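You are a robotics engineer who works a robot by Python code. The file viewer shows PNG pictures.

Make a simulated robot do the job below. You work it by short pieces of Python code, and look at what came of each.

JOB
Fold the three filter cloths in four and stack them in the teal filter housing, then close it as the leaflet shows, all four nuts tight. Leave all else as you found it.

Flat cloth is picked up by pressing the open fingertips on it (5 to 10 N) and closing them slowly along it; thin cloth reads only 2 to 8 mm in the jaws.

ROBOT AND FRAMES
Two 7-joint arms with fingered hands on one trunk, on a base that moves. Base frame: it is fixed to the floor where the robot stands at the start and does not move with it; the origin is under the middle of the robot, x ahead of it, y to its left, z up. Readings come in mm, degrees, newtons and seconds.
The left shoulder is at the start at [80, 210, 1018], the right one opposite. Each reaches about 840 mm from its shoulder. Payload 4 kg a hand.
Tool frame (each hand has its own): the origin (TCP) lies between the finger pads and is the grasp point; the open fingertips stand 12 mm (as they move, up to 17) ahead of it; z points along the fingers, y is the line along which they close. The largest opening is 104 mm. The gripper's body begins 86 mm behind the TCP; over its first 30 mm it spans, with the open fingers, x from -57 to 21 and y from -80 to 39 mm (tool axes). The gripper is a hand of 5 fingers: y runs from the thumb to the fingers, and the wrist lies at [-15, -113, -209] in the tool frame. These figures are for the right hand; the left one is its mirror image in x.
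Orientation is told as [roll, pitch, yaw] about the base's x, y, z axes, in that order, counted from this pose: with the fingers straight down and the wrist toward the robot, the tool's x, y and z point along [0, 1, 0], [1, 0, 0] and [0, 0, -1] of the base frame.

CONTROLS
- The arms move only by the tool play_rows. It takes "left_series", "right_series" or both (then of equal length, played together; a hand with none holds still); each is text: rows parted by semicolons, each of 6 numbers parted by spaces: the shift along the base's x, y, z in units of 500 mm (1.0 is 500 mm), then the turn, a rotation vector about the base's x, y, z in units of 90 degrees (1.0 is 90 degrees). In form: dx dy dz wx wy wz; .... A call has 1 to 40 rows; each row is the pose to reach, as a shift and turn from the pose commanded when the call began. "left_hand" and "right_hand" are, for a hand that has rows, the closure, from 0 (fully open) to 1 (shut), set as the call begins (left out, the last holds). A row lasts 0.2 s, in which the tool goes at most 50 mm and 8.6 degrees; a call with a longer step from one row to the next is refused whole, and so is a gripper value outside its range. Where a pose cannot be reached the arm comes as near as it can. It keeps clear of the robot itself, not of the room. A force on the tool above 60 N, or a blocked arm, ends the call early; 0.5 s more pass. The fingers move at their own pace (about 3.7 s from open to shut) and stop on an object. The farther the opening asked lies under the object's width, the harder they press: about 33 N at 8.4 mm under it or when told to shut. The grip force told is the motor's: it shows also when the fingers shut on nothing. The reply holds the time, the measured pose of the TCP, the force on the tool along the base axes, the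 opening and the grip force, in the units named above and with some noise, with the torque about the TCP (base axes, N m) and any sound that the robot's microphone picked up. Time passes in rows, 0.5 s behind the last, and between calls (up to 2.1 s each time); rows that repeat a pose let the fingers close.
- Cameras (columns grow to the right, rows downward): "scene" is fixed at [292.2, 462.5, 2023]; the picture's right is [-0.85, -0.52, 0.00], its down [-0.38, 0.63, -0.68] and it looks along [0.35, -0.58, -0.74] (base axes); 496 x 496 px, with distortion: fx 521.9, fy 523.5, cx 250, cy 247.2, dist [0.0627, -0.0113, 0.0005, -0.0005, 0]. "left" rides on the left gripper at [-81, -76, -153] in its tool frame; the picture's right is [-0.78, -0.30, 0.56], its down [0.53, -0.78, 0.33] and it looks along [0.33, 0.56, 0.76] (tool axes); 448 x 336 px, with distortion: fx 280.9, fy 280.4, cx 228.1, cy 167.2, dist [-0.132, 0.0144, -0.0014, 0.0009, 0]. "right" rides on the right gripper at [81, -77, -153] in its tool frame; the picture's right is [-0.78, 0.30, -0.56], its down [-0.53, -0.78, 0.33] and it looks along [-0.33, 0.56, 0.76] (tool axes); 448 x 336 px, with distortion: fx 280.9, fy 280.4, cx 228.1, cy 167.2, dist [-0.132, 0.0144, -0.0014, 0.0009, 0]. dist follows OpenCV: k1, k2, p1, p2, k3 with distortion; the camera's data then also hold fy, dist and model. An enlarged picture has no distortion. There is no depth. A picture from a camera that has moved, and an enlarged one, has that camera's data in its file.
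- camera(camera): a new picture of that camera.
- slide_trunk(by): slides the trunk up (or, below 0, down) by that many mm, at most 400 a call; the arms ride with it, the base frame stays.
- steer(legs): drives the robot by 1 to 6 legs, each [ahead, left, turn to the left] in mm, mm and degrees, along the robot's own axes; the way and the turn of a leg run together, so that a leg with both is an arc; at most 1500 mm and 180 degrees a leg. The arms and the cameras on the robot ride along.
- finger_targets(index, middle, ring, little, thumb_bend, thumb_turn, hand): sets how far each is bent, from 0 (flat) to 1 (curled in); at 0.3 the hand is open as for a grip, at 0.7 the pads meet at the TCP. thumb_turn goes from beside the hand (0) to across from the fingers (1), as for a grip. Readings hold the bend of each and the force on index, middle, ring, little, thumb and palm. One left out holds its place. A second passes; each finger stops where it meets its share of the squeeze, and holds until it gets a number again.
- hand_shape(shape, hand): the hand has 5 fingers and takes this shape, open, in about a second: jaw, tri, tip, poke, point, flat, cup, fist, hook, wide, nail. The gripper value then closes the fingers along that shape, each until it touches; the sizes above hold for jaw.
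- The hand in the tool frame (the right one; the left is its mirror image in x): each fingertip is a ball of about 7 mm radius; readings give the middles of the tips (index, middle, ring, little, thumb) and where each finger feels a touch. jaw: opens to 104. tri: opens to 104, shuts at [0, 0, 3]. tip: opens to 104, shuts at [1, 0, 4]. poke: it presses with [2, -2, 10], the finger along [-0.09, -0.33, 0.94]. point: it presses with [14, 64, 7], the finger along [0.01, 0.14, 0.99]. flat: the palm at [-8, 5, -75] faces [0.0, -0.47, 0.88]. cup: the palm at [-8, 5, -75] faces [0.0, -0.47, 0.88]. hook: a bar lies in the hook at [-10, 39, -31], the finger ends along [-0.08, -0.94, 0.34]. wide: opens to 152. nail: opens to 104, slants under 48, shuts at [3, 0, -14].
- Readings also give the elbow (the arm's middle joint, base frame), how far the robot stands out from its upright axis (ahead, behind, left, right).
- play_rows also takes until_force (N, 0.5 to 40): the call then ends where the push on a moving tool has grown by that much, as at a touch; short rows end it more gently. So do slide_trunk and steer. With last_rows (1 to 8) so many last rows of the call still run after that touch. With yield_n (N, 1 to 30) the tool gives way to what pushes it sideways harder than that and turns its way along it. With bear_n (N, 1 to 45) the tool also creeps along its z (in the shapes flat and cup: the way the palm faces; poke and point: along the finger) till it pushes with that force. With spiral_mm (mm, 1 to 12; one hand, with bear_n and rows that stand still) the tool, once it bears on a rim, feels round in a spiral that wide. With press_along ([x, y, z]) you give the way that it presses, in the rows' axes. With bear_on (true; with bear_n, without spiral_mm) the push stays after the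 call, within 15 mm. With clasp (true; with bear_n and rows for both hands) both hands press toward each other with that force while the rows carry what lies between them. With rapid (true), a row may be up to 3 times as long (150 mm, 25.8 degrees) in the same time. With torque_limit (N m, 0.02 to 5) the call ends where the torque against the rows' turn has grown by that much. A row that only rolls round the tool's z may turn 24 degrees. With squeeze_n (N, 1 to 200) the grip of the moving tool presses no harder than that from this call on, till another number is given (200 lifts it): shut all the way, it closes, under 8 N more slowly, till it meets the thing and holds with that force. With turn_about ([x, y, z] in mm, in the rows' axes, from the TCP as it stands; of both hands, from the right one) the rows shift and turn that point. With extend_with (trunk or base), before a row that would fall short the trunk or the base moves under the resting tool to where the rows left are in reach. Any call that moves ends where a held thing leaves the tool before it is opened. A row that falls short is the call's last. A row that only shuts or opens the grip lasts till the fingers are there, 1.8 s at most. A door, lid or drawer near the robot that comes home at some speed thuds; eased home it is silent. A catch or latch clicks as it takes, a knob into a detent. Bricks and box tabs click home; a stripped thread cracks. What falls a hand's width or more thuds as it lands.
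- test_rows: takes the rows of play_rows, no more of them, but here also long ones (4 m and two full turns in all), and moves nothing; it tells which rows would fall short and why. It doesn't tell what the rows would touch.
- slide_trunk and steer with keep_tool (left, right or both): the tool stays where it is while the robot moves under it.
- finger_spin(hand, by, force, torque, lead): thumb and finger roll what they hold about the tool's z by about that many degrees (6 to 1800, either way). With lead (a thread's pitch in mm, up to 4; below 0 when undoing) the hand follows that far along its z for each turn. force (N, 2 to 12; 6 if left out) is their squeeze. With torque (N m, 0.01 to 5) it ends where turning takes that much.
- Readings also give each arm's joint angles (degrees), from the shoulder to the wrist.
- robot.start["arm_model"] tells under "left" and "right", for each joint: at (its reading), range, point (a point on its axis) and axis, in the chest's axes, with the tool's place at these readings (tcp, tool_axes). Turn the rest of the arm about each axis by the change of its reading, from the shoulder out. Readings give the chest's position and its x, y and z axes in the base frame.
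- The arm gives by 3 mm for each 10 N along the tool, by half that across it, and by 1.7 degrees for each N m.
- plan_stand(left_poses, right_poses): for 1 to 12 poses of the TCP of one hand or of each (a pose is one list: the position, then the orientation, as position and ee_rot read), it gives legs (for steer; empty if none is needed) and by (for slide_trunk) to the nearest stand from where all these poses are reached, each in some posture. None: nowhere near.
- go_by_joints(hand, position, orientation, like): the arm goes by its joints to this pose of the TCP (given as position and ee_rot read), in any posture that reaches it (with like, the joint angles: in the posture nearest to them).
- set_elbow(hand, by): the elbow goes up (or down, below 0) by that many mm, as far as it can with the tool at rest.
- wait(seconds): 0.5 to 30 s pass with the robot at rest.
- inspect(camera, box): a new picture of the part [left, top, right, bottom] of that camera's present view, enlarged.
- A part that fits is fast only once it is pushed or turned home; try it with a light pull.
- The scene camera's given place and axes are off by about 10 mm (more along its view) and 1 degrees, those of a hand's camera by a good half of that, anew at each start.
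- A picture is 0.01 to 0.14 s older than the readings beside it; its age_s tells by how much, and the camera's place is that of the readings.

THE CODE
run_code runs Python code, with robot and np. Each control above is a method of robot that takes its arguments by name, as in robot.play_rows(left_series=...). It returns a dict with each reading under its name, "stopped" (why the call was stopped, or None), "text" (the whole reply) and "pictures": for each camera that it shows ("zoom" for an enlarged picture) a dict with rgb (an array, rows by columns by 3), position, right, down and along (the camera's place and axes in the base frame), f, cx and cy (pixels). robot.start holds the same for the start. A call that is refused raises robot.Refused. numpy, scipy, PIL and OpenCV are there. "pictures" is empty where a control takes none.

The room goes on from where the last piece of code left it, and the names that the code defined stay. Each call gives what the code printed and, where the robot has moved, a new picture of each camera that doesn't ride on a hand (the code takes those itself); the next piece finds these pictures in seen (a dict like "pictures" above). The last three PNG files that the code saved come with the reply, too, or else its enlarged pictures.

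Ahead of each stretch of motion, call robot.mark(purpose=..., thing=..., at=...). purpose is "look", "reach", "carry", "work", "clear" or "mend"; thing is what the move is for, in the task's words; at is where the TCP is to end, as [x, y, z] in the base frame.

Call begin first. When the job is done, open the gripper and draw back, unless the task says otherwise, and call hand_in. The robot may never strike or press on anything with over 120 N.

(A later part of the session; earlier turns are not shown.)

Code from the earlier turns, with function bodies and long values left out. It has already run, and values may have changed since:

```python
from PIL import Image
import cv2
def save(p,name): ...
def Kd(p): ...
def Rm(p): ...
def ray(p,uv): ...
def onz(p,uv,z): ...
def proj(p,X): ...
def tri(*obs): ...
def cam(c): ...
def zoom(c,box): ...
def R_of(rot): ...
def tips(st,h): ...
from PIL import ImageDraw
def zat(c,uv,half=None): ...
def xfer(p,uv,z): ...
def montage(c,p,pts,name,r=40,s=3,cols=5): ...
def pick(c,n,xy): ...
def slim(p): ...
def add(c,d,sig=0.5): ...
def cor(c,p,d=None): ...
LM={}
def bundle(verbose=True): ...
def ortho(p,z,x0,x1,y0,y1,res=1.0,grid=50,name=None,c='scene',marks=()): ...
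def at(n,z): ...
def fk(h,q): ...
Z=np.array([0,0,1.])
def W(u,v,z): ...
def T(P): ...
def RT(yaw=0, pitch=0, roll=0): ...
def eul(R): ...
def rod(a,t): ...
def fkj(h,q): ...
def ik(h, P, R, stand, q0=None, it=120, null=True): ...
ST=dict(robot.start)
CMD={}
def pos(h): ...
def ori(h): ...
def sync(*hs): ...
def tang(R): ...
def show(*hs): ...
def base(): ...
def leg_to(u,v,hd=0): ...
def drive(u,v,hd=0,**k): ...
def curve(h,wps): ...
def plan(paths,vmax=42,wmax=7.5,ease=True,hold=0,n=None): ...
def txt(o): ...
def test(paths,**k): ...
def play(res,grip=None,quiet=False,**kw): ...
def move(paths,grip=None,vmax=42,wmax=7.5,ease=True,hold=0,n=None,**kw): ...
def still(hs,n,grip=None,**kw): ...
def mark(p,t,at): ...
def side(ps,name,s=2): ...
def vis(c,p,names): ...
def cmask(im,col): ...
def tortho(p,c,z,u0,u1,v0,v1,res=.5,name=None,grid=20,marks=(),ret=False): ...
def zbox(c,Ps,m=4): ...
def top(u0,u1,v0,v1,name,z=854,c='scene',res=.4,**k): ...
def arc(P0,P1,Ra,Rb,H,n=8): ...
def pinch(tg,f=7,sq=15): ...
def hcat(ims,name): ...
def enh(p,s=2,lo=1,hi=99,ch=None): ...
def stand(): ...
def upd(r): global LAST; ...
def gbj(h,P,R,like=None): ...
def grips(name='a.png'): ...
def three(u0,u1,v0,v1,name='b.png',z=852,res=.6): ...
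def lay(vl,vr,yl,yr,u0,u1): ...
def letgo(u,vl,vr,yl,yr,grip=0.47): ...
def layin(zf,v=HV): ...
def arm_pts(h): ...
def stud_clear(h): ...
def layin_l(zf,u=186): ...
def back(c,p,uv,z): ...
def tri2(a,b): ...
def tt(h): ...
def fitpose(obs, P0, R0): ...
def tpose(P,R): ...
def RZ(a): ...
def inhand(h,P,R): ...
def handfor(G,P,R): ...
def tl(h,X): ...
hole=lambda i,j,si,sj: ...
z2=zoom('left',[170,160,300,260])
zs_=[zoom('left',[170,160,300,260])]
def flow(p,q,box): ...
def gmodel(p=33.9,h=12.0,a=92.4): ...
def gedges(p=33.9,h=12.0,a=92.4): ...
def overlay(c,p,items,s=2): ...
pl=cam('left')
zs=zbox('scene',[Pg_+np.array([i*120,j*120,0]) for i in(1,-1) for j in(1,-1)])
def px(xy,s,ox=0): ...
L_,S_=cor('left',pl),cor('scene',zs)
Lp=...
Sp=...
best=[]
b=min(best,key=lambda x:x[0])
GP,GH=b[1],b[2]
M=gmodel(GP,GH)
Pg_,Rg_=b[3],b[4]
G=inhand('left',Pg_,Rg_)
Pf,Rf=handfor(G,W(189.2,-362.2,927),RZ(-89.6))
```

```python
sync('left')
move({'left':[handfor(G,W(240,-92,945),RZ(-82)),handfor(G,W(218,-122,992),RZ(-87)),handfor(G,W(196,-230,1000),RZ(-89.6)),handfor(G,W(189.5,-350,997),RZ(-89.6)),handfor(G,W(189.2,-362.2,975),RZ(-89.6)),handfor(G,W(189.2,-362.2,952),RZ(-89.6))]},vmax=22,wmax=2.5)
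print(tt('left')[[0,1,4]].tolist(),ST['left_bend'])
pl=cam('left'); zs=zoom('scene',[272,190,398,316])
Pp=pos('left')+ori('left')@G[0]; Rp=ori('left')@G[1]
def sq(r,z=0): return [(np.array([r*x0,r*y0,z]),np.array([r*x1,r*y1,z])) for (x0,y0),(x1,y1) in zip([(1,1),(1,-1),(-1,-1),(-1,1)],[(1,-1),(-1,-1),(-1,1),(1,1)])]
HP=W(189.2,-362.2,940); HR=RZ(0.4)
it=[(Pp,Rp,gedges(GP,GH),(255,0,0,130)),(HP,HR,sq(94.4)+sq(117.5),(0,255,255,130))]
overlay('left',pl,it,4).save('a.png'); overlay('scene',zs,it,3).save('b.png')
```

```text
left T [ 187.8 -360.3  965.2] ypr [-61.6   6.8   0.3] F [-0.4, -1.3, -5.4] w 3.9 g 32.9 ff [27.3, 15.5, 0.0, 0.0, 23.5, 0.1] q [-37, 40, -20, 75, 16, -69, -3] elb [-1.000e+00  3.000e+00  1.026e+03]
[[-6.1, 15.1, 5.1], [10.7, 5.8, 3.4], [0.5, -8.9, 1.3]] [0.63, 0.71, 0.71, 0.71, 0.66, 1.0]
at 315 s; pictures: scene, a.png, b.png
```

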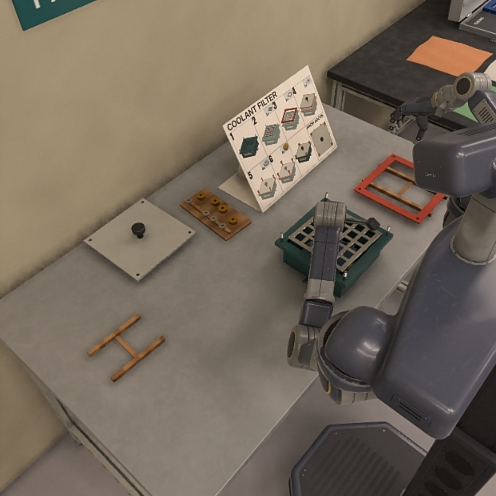

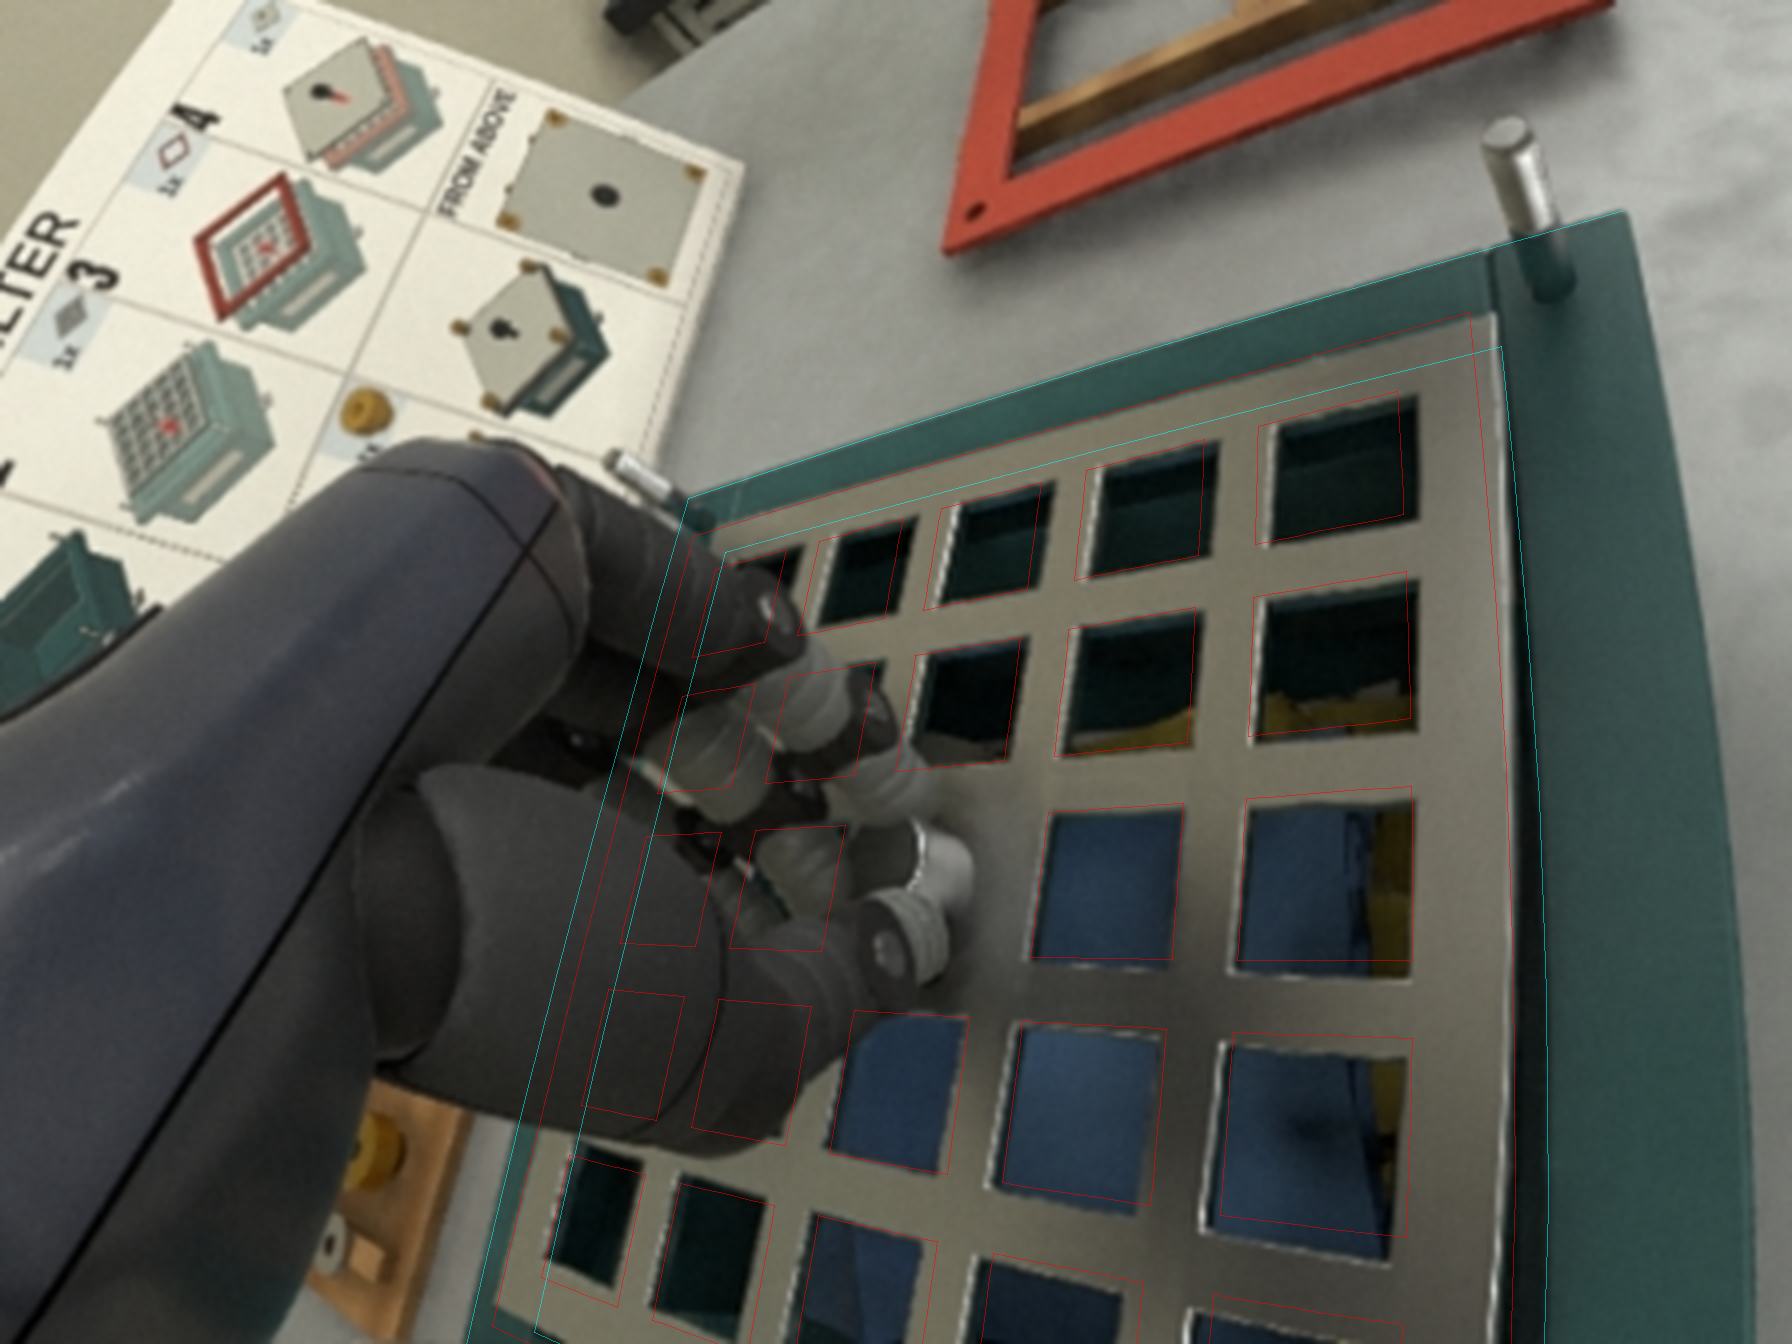

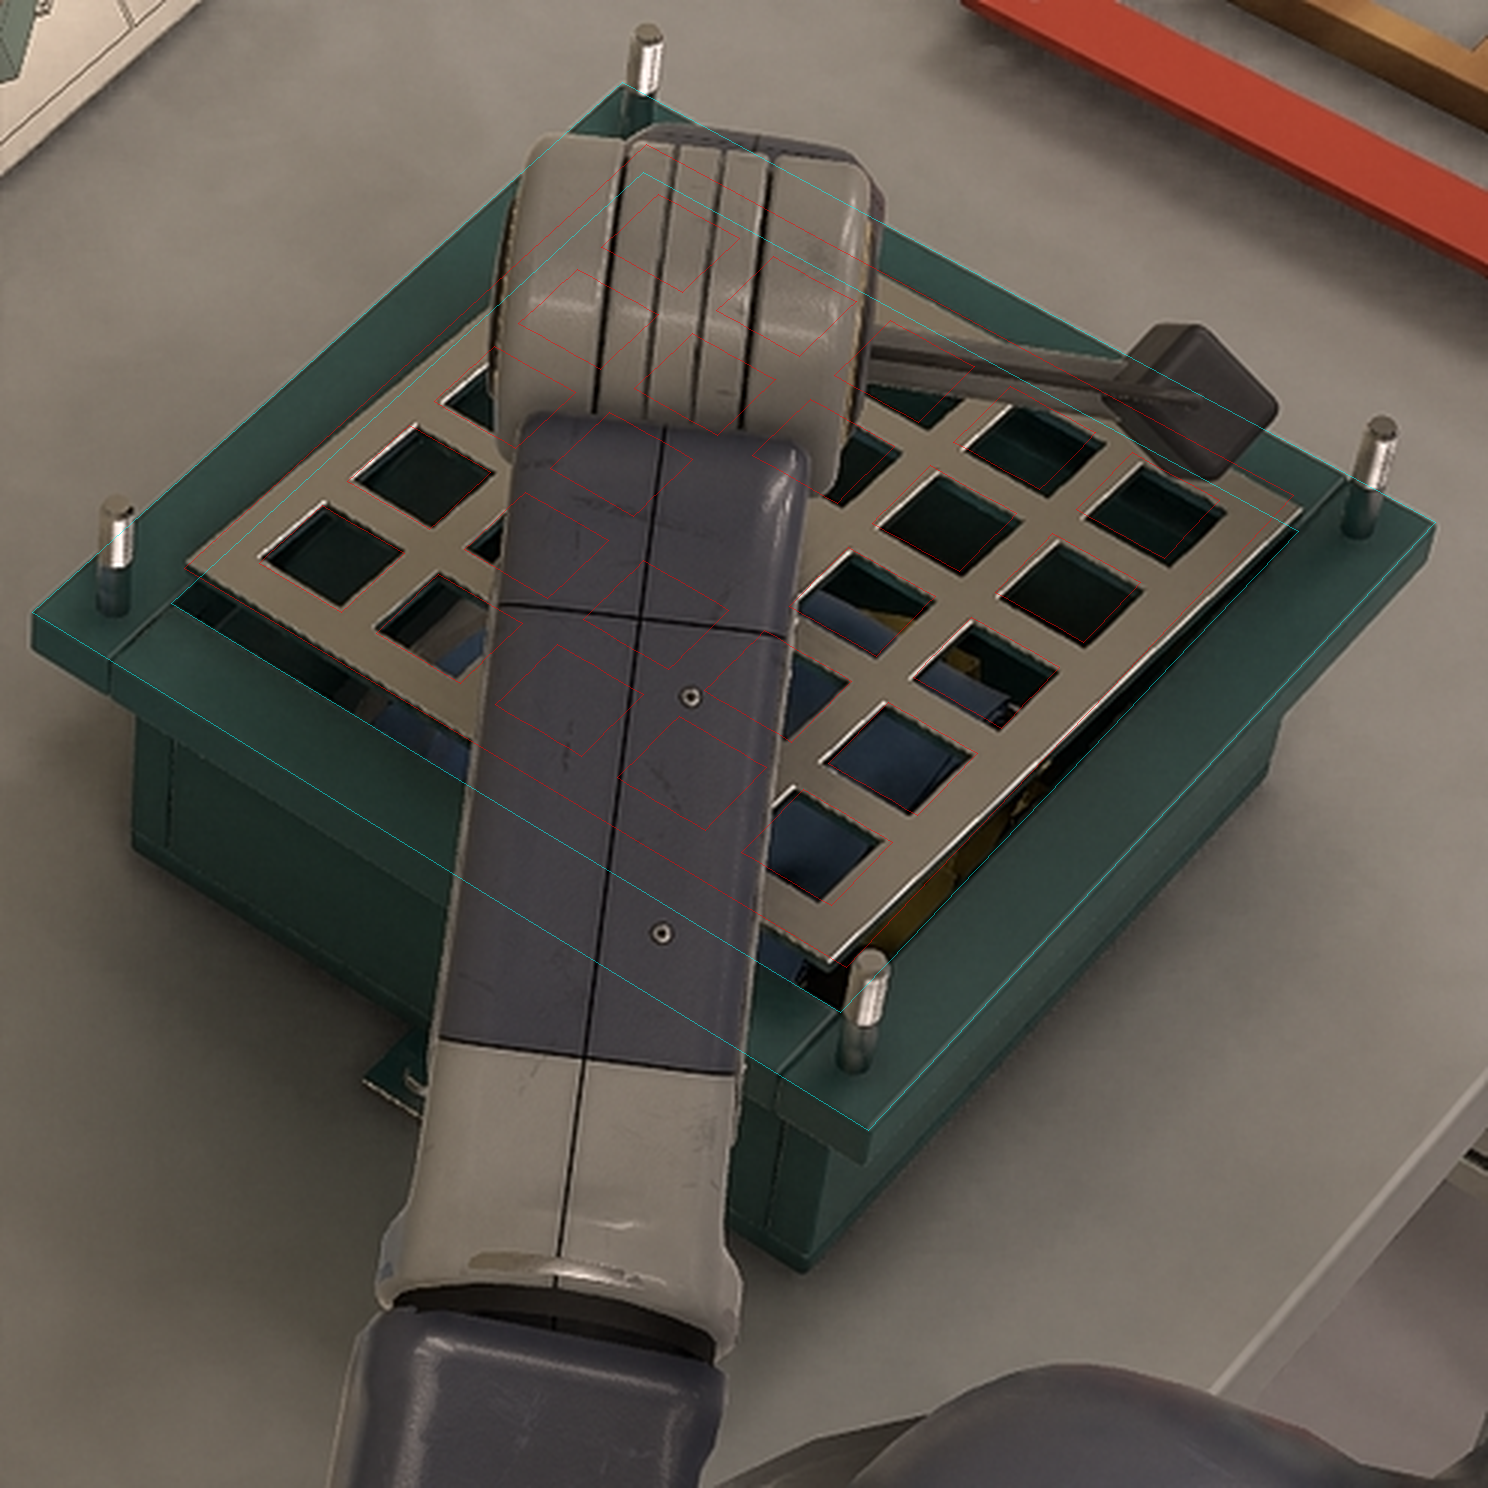

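```python
L_,S_=cor('left',pl),cor('scene',zs)
Lp={'c1-1':(1495,313),'c-11':(495,1308),(2,-2,1,-1):(1418,393),(2,-2,-1,-1):(1420,519),(2,-2,-1,1):(1266,546),(2,0,1,-1):(1056,480),(2,0,-1,1):(937,606),(0,-2,1,-1):(1418,798),(0,-2,-1,-1):(1412,983),(0,-2,-1,1):(1230,973),(-1,-2,-1,-1):(1390,1267),(-1,-2,-1,1):(1202,1232),(-1,0,-1,1):(824,1151),(-1,-1,-1,1):(989,1186),(-2,2,-1,1):(543,1265),(2,1,1,-1):(918,516)}
Sp={'c-11':(186,566),'c1-1':(1303,511),'c-1-1':(830,963),(-2,2,-1,1):(260,556),(-2,2,1,-1):(405,550),(-1,2,1,1):(416,424),(-2,-2,-1,-1):(819,902),(-2,-2,1,-1):(885,840),(1,-2,-1,-1):(1086,647),(1,-2,1,-1):(1145,592),(2,-2,-1,-1):(1173,566),(2,-2,1,-1):(1228,515)}
oL=[(L_,px(v,4),M[k]) for k,v in Lp.items()]; oS=[(S_,px(v,3),M[k]) for k,v in Sp.items()]
for nm,obs in (('L',oL),('S',oS),('both',oL+oS)):
    P_,R_,e=fitpose(obs,Pp,Rp); print(nm,tpose(P_,R_),e,tl('left',P_))
```

```text
L (array([ 188.4, -361.8,  953.1]), array([-91.4,   0.6,  -1.8])) [0.3 0.1 0.2 0.2 0.3 0.1 0.4 0.4 0.5 0.3 0.2 0.3 0.2 0.5 0.4 0.4] [-0.3  0.2 12.2]
S (array([ 187.3, -360.5,  954. ]), array([-91.4,   0.8,  -1.6])) [1.1 0.5 0.4 0.4 0.3 0.5 0.1 0.3 0.4 0.1 0.8 0.6] [-0.7 -1.4 11.1]
both (array([ 188.3, -361.8,  952.8]), array([-91.4,   0.5,  -1.5])) [0.1 0.2 0.2 0.4 0.7 0.3 0.5 0.5 0.3 0.7 0.6 0.7 0.3 0.8 0.3 0.5 1.3 1.1
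 0.3 0.2 0.1 0.1 0.3 0.5 0.3 0.6 0.9 1.2] [-0.4  0.1 12.5]
at 315 s; pictures: none, as the robot has not moved
```

```python
G=inhand('left',P_,R_); sync('left')
move({'left':[handfor(G,W(189.1,-362.1,950),RZ(-89.6)),handfor(G,W(189.1,-362.1,945),RZ(-89.6)),handfor(G,W(189.1,-362.1,921),RZ(-89.6))]},vmax=3.5,wmax=0.9,ease=False,until_force=5)
print(tt('left')[[0,1,4]].tolist(),ST['left_bend'])
pl=cam('left'); zs=zoom('scene',[272,190,398,316])
Pp=pos('left')+ori('left')@G[0]; Rp=ori('left')@G[1]; print(tpose(Pp,Rp))
it=[(Pp,Rp,gedges(GP,GH),(255,0,0,130))]
overlay('left',pl,it,4).save('a.png'); overlay('scene',zs,it,3).save('b.png')
```

```text
>> stopped in row 11 (left hand): the force on the tool changed by as much as was asked; the commanded pose now lies on the row's line, as far along as the tool got ["stopped in row 11 (left hand): the force on the tool changed by as much as was asked; the commanded pose now lies on the row's line, as far along as the tool got"]
left T [ 188.3 -359.6  943.4] ypr [-60.1   7.9   1.2] F [-1.5, -1.8, -4.9] w 4.0 g 33.1 ff [28.1, 16.6, 0.1, 0.0, 23.7, 0.1] q [-38, 37, -21, 75, 13, -65, -1] elb [ -11.   11. 1016.]
[[-7.4, 15.2, 4.4], [10.7, 5.8, 3.4], [-0.1, -8.3, 1.2]] [0.63, 0.71, 0.71, 0.71, 0.66, 1.0]
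(array([ 189.1, -361.2,  931. ]), array([-89.8,   0. ,  -0.1]))
at 318 s; pictures: scene, a.png, b.png
```

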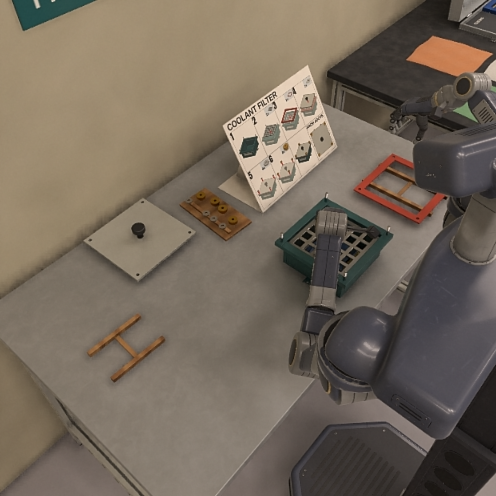

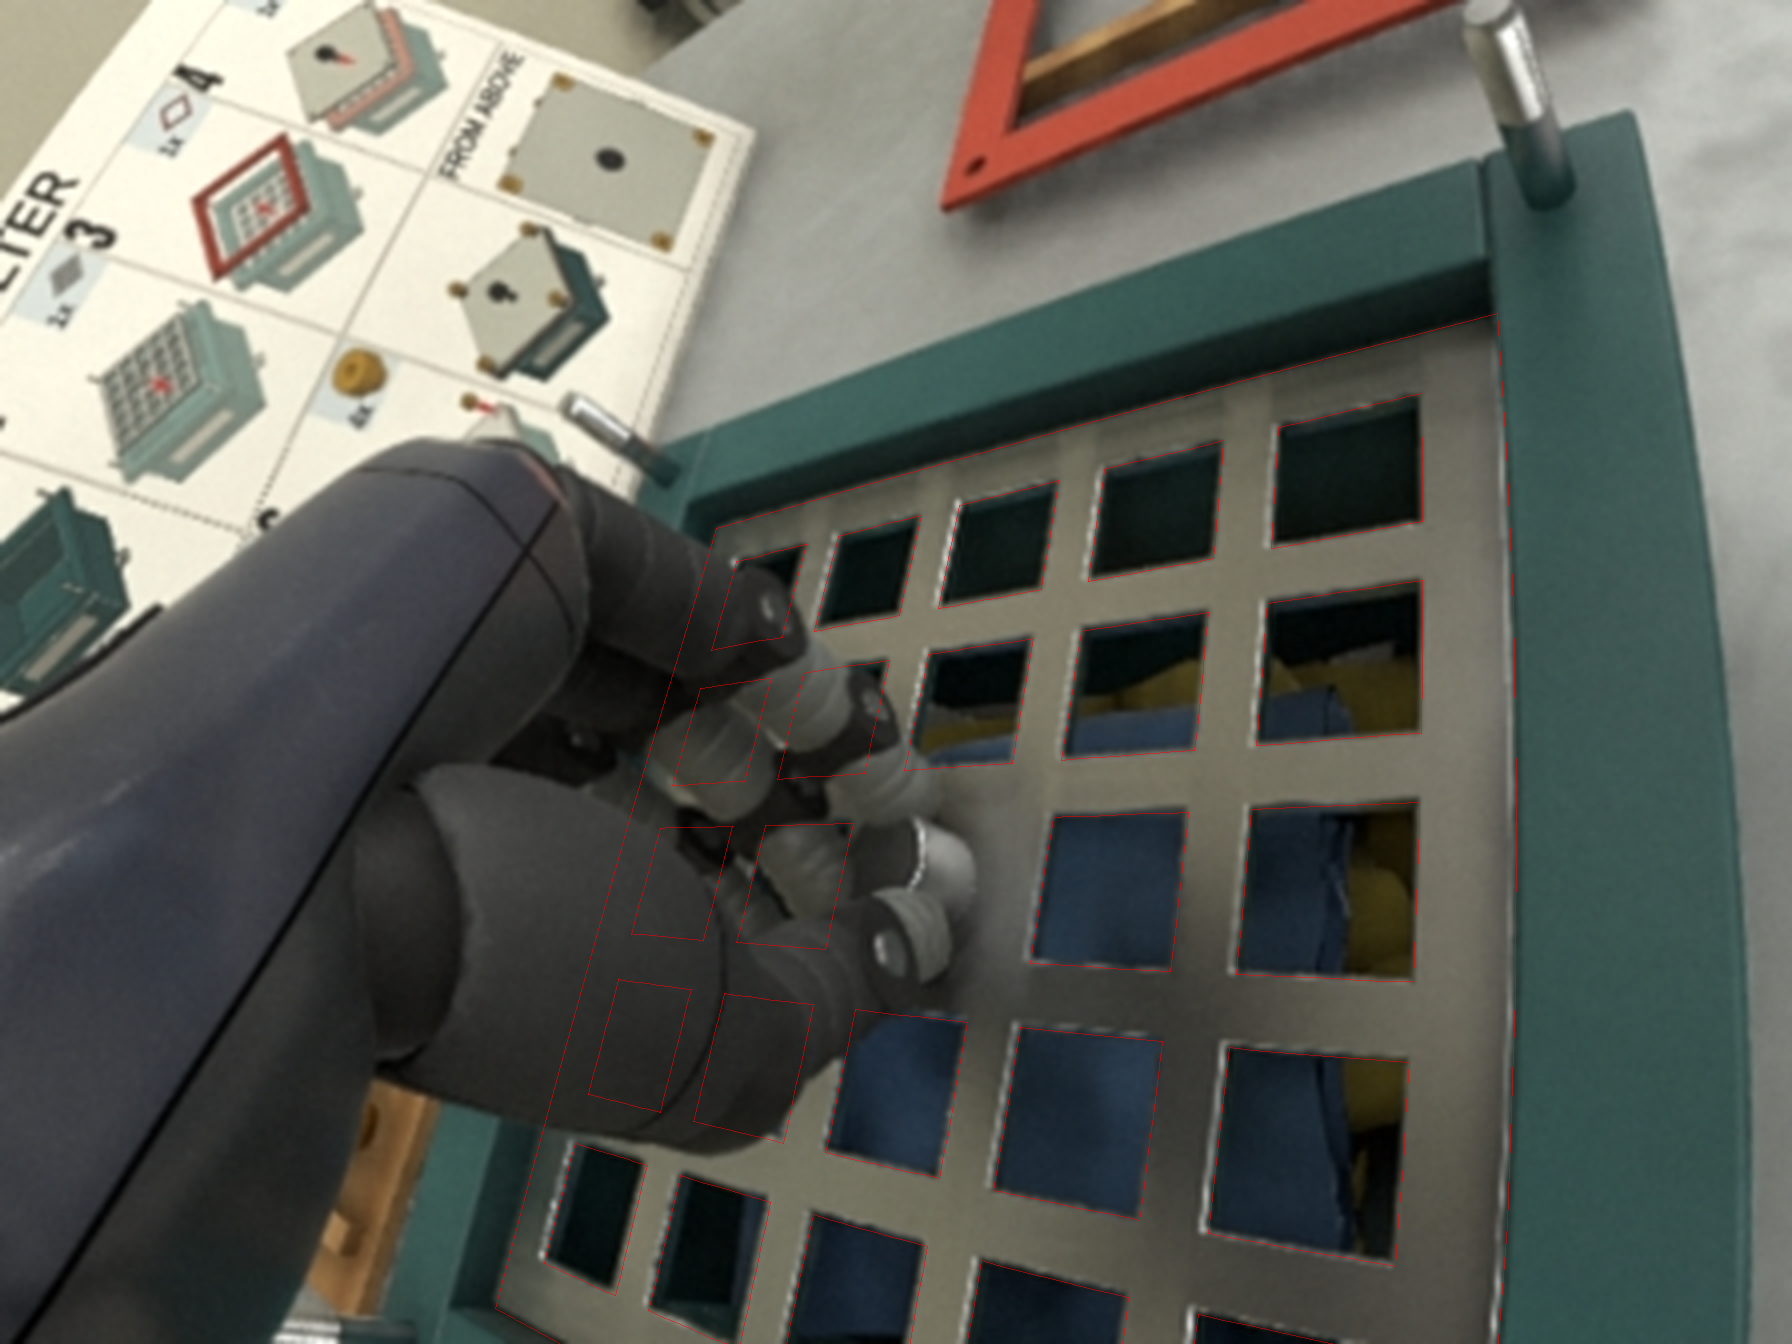

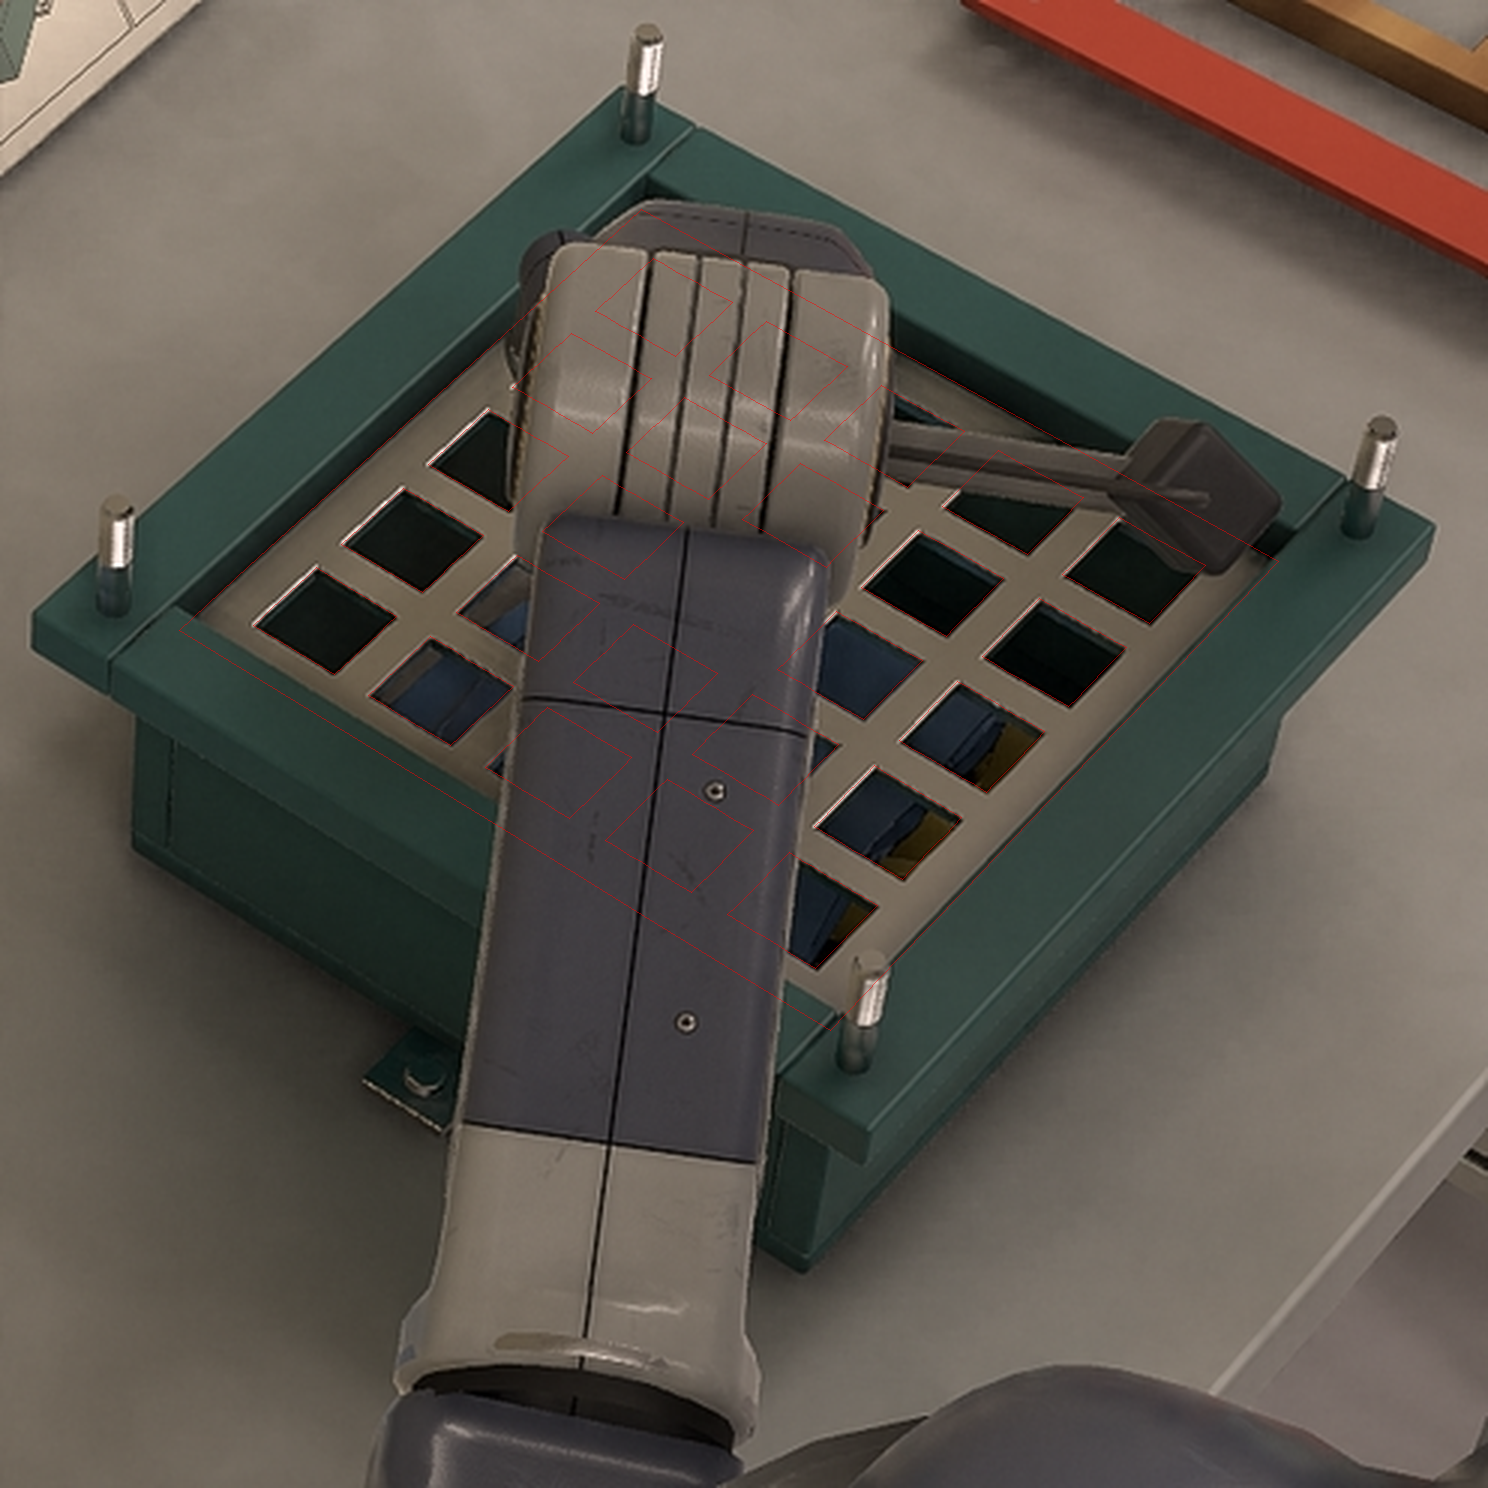

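```python
P0,R0=CMD['left']
move({'left':[(P0-Z*3.0,None)]},n=2,hold=2,ease=False)
print(ST.get('left_mean force'),tt('left')[[0,1,4]].tolist())
```

```text
left T [ 188.3 -360.2  943.1] ypr [-60.1   8.1   1.2] F [-1.1, -1.8, 0.5] w 4.0 g 32.6 ff [28.3, 17.0, 0.0, 0.0, 24.4, 0.0] q [-38, 37, -21, 75, 13, -64, -1] elb [ -11.   11. 1016.]
[-1.17, -1.48, -0.03] [[-7.4, 15.2, 4.4], [10.7, 5.8, 3.4], [-0.1, -8.3, 1.2]]
at 319 s; pictures: scene
```

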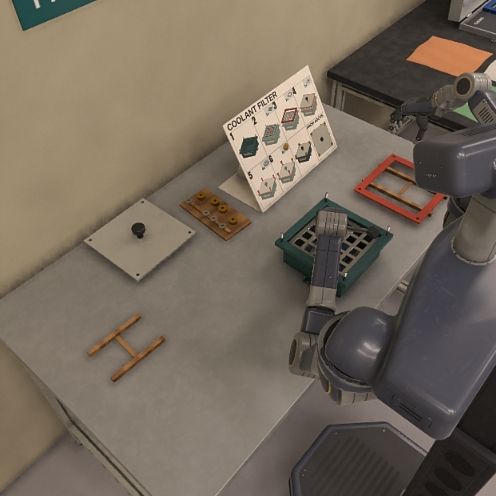

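```python
pl=cam('left'); pr=cam('right'); ps=cam('scene')
z1=zat('left',(245,42)); q=vis('right',pr,['k_fl','k_fr','k_nl','k_nr']); print(q)
z2=zat('right',q['k_fl']); z3=zat('right',q['k_fr'])
side([z1,z2,z3],'a.png',1.5)
zs=zbox('scene',[W(a_,b_,867) for a_ in(50,315) for b_ in(-620,-885)])
hcat([tortho(zs,'scene',867,50,315,-885,-620,0.3),tortho(pr,'right',867,50,315,-885,-620,0.3)],'b.png')
print({k:T(LM[k]).round(1) for k in LM if k[0] in 'k'})
```

```text
{'k_fl': array([117.72746716, 192.70280807]), 'k_fr': array([233.3287827, 258.3191173])}
{'k_nl': array([  76.7, -649.9,  866.9]), 'k_nr': array([  78.1, -858.1,  866.9]), 'k_fr': array([ 286.4, -856.2,  866.8]), 'k_fl': array([ 285.2, -648. ,  867. ])}
at 319 s; pictures: b.png
```

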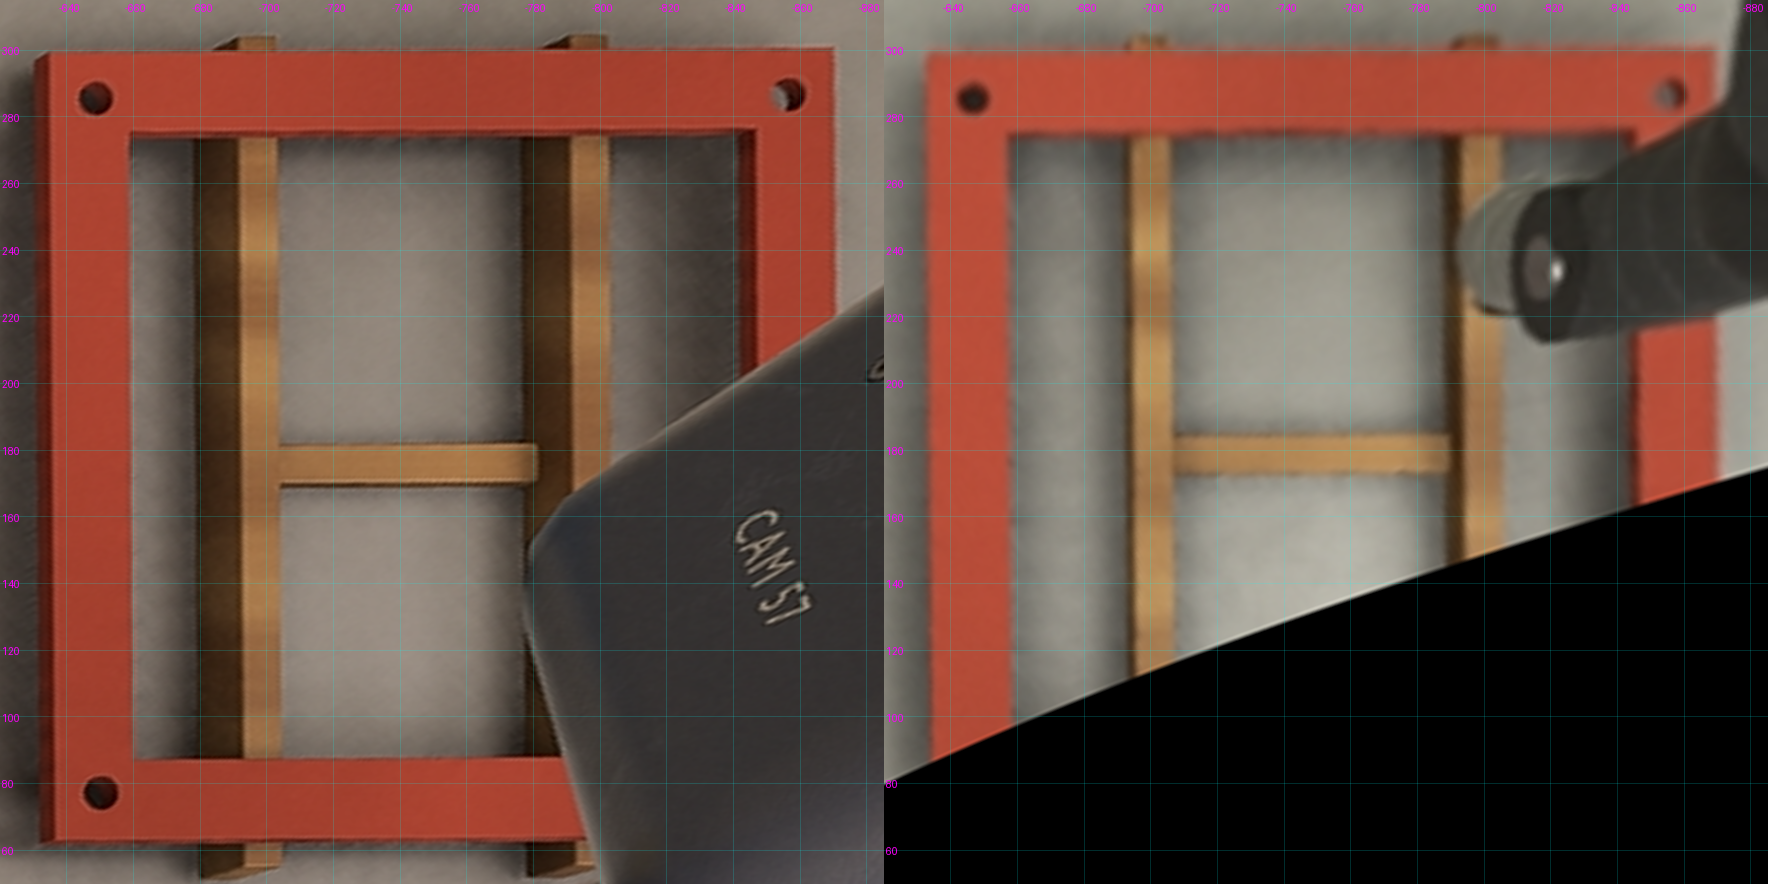

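View /workdir/runs/start0/a.png

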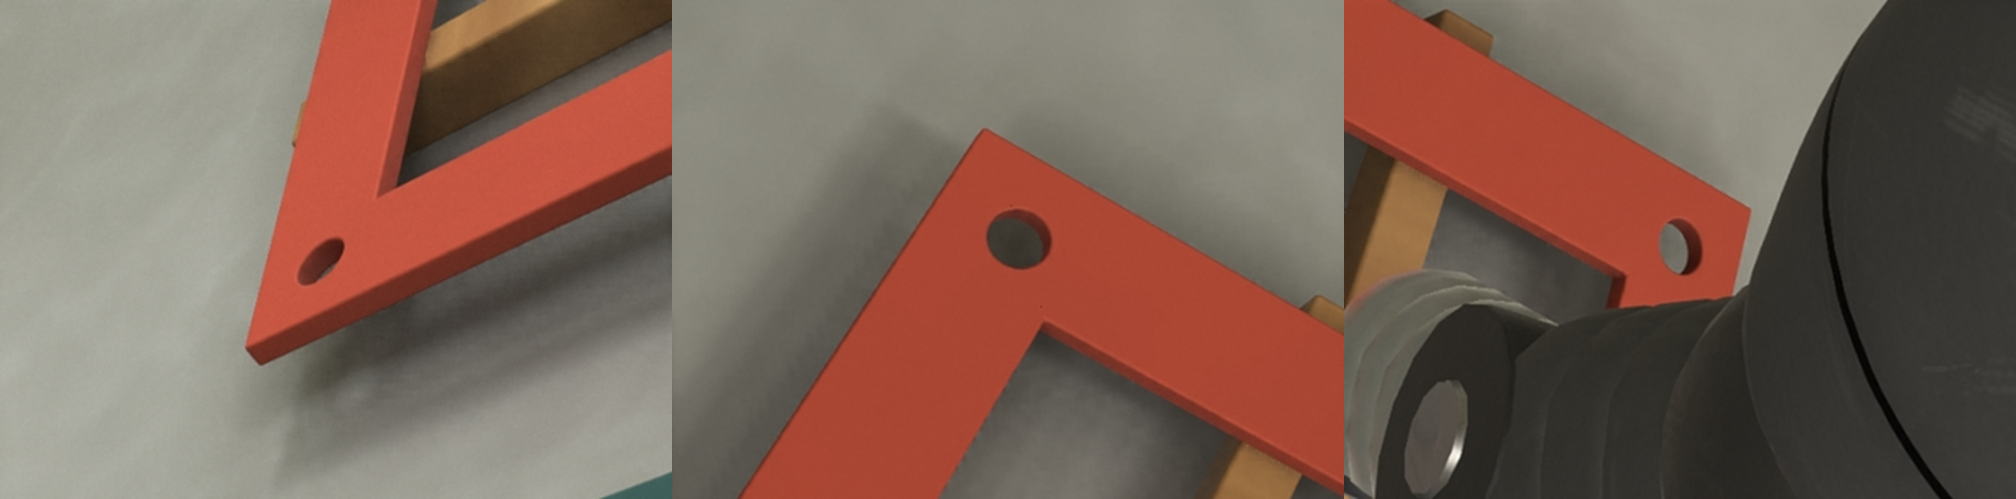

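```python
print(stand())
def chk(poses,st):
    out=[]
    for h,P,R in poses:
        best=None
        for q0 in ([30,40,-30,80,30,-60,0],[-30,40,-20,75,15,-65,-30],[60,60,-50,70,70,-60,-60],ST[h+'_joint angles']):
            r=ik(h,P,R,st,q0)
            if best is None or (round(r[1]),-r[2])<(round(best[1]),-best[2]): best=r
        out.append(best)
    return out
PS=[('left',W(181,-647,869),RT(-90,0,0)),('right',W(182,-858,869),RT(90,0,0)),('left',W(189,-256,1000),RT(-90,0,0)),('right',W(190,-468,1000),RT(90,0,0)),('left',W(189,-256,946),RT(-90,0,0)),('right',W(190,-468,946),RT(90,0,0))]
for st in [(-230,-557,0,1266),(-280,-557,0,1266),(-230,-557,0,1330),(-230,-600,0,1300),(-230,-750,0,1266),(-230,-362,0,1266)]:
    print(st)
    for r in chk(PS,st): print('  ',r)
```

```text
(np.float64(-226.28710048853196), np.float64(-105.33581182924836), -0.1, np.float64(1266.4))
(-230, -557, 0, 1266)
   (array([  6.,  34., -53.,  79.,  52., -73., -45.]), np.float64(0.0), 42, array([   3., -314., 1010.]))
   (array([ 72.,  48., -77.,  76.,  83., -91., -91.]), np.float64(0.0), 24, array([-103., -980., 1062.]))
   (array([ 71.,  66., -75.,  86., 101., -95., -76.]), np.float64(0.0), 20, array([ -82.,  -82., 1138.]))
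   (array([ 11.,  56., -62.,  88.,  69., -78., -28.]), np.float64(0.0), 37, array([  83., -829., 1090.]))
   (array([ 72.,  59., -77.,  83.,  94., -92., -81.]), np.float64(0.0), 23, array([ -89.,  -97., 1107.]))
   (array([ 10.,  46., -60.,  85.,  62., -76., -35.]), np.float64(0.0), 39, array([  53., -820., 1053.]))
(-280, -557, 0, 1266)
   (array([ -0.,  40., -46.,  67.,  56., -72., -52.]), np.float64(0.0), 43, array([ -20., -331., 1027.]))
   (array([ 59.,  49., -66.,  64.,  81., -92., -93.]), np.float64(0.0), 23, array([-103., -966., 1066.]))
   (array([ 61.,  67., -70.,  73.,  98., -96., -79.]), np.float64(0.0), 19, array([ -85.,  -97., 1141.]))
   (array([  7.,  58., -56.,  75.,  71., -79., -37.]), np.float64(0.0), 36, array([  44., -810., 1099.]))
   (array([ 60.,  60., -70.,  71.,  92., -94., -84.]), np.float64(0.0), 21, array([ -92., -113., 1109.]))
   (array([  5.,  50., -52.,  73.,  64., -77., -43.]), np.float64(0.0), 38, array([  18., -799., 1064.]))
(-230, -557, 0, 1330)
   (array([  0.,  28., -45.,  70.,  49., -67., -55.]), np.float64(0.0), 48, array([ -25., -331., 1058.]))
   (array([  68.,   38.,  -69.,   67.,   72.,  -90., -100.]), np.float64(0.0), 25, array([-102., -940., 1092.]))
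   (array([ 72.,  58., -77.,  82.,  93., -92., -82.]), np.float64(0.0), 23, array([ -90., -101., 1165.]))
   (array([ 10.,  45., -61.,  84.,  62., -75., -36.]), np.float64(0.0), 40, array([  49., -820., 1113.]))
   (array([ 71.,  50., -77.,  77.,  85., -91., -89.]), np.float64(0.0), 24, array([ -95., -125., 1133.]))
   (array([  8.,  37., -56.,  79.,  56., -73., -44.]), np.float64(0.0), 42, array([  17., -805., 1085.]))
(-230, -600, 0, 1300)
   (array([ 13.,  27., -52.,  79.,  51., -73., -55.]), np.float64(0.0), 42, array([ -32., -344., 1027.]))
   (array([ 69.,  40., -75.,  77.,  75., -88., -89.]), np.float64(0.0), 27, array([-103., -991., 1067.]))
   (array([ 73.,  64., -76.,  78.,  98., -96., -86.]), np.float64(0.0), 19, array([ -93., -127., 1162.]))
   (array([  2.,  51., -58.,  80.,  62., -75., -30.]), np.float64(0.0), 40, array([  75., -831., 1105.]))
   (array([ 73.,  57., -76.,  74.,  91., -94., -91.]), np.float64(0.0), 21, array([ -96., -146., 1131.]))
   (array([ -1.,  43., -54.,  76.,  56., -72., -37.]), np.float64(0.0), 43, array([  45., -823., 1074.]))
(-230, -750, 0, 1266)
   (array([ 52.,  36., -77.,  90.,  68., -81., -63.]), np.float64(0.0), 34, array([ -62., -391., 1020.]))
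   (array([ 54.,  36., -77.,  90.,  69., -81., -65.]), np.float64(0.0), 34, array([  -64., -1109.,  1022.]))
   (array([  70.,   75.,  -70.,   47.,  100., -109., -110.]), np.float64(0.0), 6, array([ -71., -261., 1182.]))
   (array([-30.,  63., -39.,  52.,  53., -72., -29.]), np.float64(0.0), 43, array([  79., -838., 1116.]))
   (array([  68.,   69.,  -68.,   43.,   93., -106., -115.]), np.float64(0.0), 9, array([ -67., -274., 1151.]))
   (array([-33.,  57., -33.,  49.,  48., -68., -35.]), np.float64(0.0), 47, array([  56., -834., 1089.]))
(-230, -362, 0, 1266)
   (array([-38.,  52., -27.,  40.,  45., -59., -42.]), np.float64(0.0), 38, array([  31., -283., 1067.]))
   (array([  64.,   61.,  -57.,   33.,   77., -103., -125.]), np.float64(0.0), 12, array([ -53., -807., 1110.]))
   (array([ 49.,  59., -74.,  99.,  87., -83., -47.]), np.float64(0.0), 32, array([1.000e+00, 5.400e+01, 1.106e+03]))
   (array([ 49.,  59., -74.,  98.,  88., -83., -47.]), np.float64(0.0), 32, array([-1.000e+00, -7.750e+02,  1.107e+03]))
   (array([ 50.,  50., -77.,  96.,  80., -81., -53.]), np.float64(0.0), 34, array([ -21.,   38., 1071.]))
   (array([ 51.,  50., -76.,  95.,  80., -82., -54.]), np.float64(0.0), 33, array([ -23., -758., 1071.]))
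at 319 s; pictures: none, as the robot has not moved
```

```python
sync(); PL,RL=CMD['left']; PR,RR=CMD['right']
mark('clear','grid',W(183,-222,1030))
still(['left'],3,grip=0.72)
zl=zoom('left',[150,140,330,275])
pp={'left':[(PL+Z*30,RL),(W(187,-335,1015),RT(-70,4,0)),(W(183,-222,1030),RT(-90,0,0))],
    'right':[(W(198,-680,1085),RT(12,4,0)),(W(192,-590,1070),RT(45,2,0)),(W(183,-433,1030),RT(90,0,0))]}
test(pp)
move(pp,grip=0.55)
pl=cam('left'); pr=cam('right'); zs=zoom('scene',[272,190,398,316])
side([pl,pr],'a.png',2)
```

```text
left T [ 187.8 -359.7  944.6] ypr [-60.1   7.8   1.1] F [-0.1, -1.6, 1.8] w 29.2 g 0.1 ff [0.0, 0.1, 0.0, 0.1, 2.2, 0.1] q [-38, 38, -21, 75, 13, -65, -1] elb [ -11.   10. 1017.]
14 rows: every row is in reach
left fingertips at the last pose, as now bent (base frame): [[638.0, -358.0, 1023.0], [655.0, -361.0, 1023.0], [672.0, -364.0, 1027.0], [687.0, -367.0, 1040.0], [652.0, -315.0, 1024.0]]
right fingertips at the last pose, as now bent (base frame): [[612.0, -509.0, 1027.0], [629.0, -512.0, 1027.0], [646.0, -515.0, 1031.0], [661.0, -515.0, 1043.0], [606.0, -579.0, 1027.0]]
left T [ 183.3 -221.7 1027.9] ypr [-90.2  -0.    0.1] F [-0.1, -1.2, 0.6] w 46.4 g 0.0 ff [0.0, 0.0, 0.0, 0.1, 0.1, 0.0] q [-20, 43, -17, 88, 42, -101, -36] elb [  34.   46. 1035.]
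right T [ 182.3 -433.  1030.5] ypr [90.  -0.  -0.2] F [-0.6, -2.6, -1.6] w 46.4 g 0.2 ff [0.1, 0.0, 0.0, 0.1, 0.0, 0.0] q [75, 72, -75, 85, 107, -96, -78] elb [ -94. -591. 1169.]
at 325 s; pictures: scene, a.png
```

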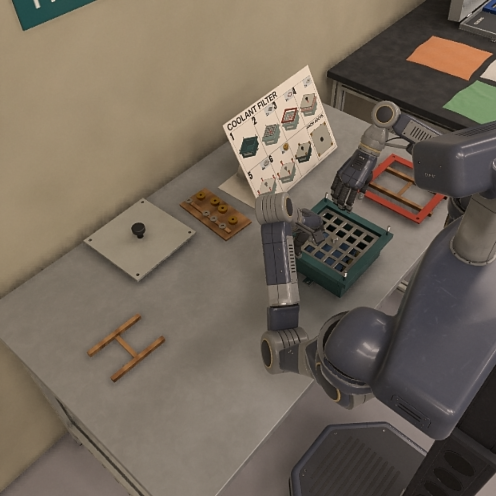

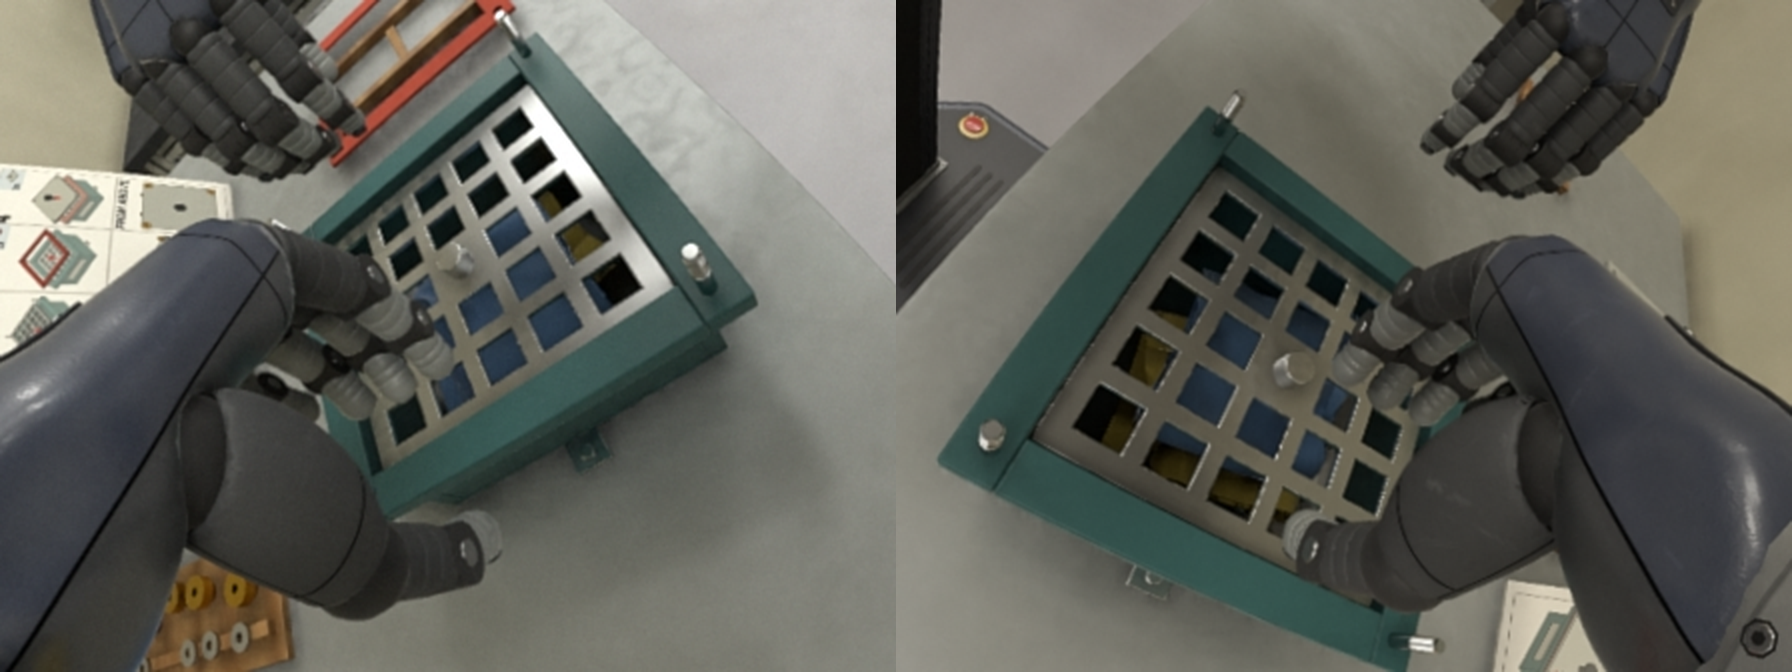

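```python
LM['gk2']=W(189.1,-361.5,944.7)
pl=cam('left'); pr=cam('right'); ps=cam('scene')
a1=vis('left',pl,['s_nl','s_nr','gk2','k_fl']); montage('left',pl,a1,'a.png',r=70,s=3,cols=4); print(list(a1))
a2=vis('right',pr,['s_nl','s_nr','s_fr','gk2']); montage('right',pr,a2,'b.png',r=70,s=3,cols=4); print(list(a2))
a3=vis('scene',ps,['gk2']); montage('scene',ps,a3,'c.png',r=70,s=3,cols=1)
```

```text
['s_nl', 's_nr', 'gk2', 'k_fl']
['s_nl', 's_nr', 's_fr', 'gk2']
at 325 s; pictures: a.png, b.png, c.png
```

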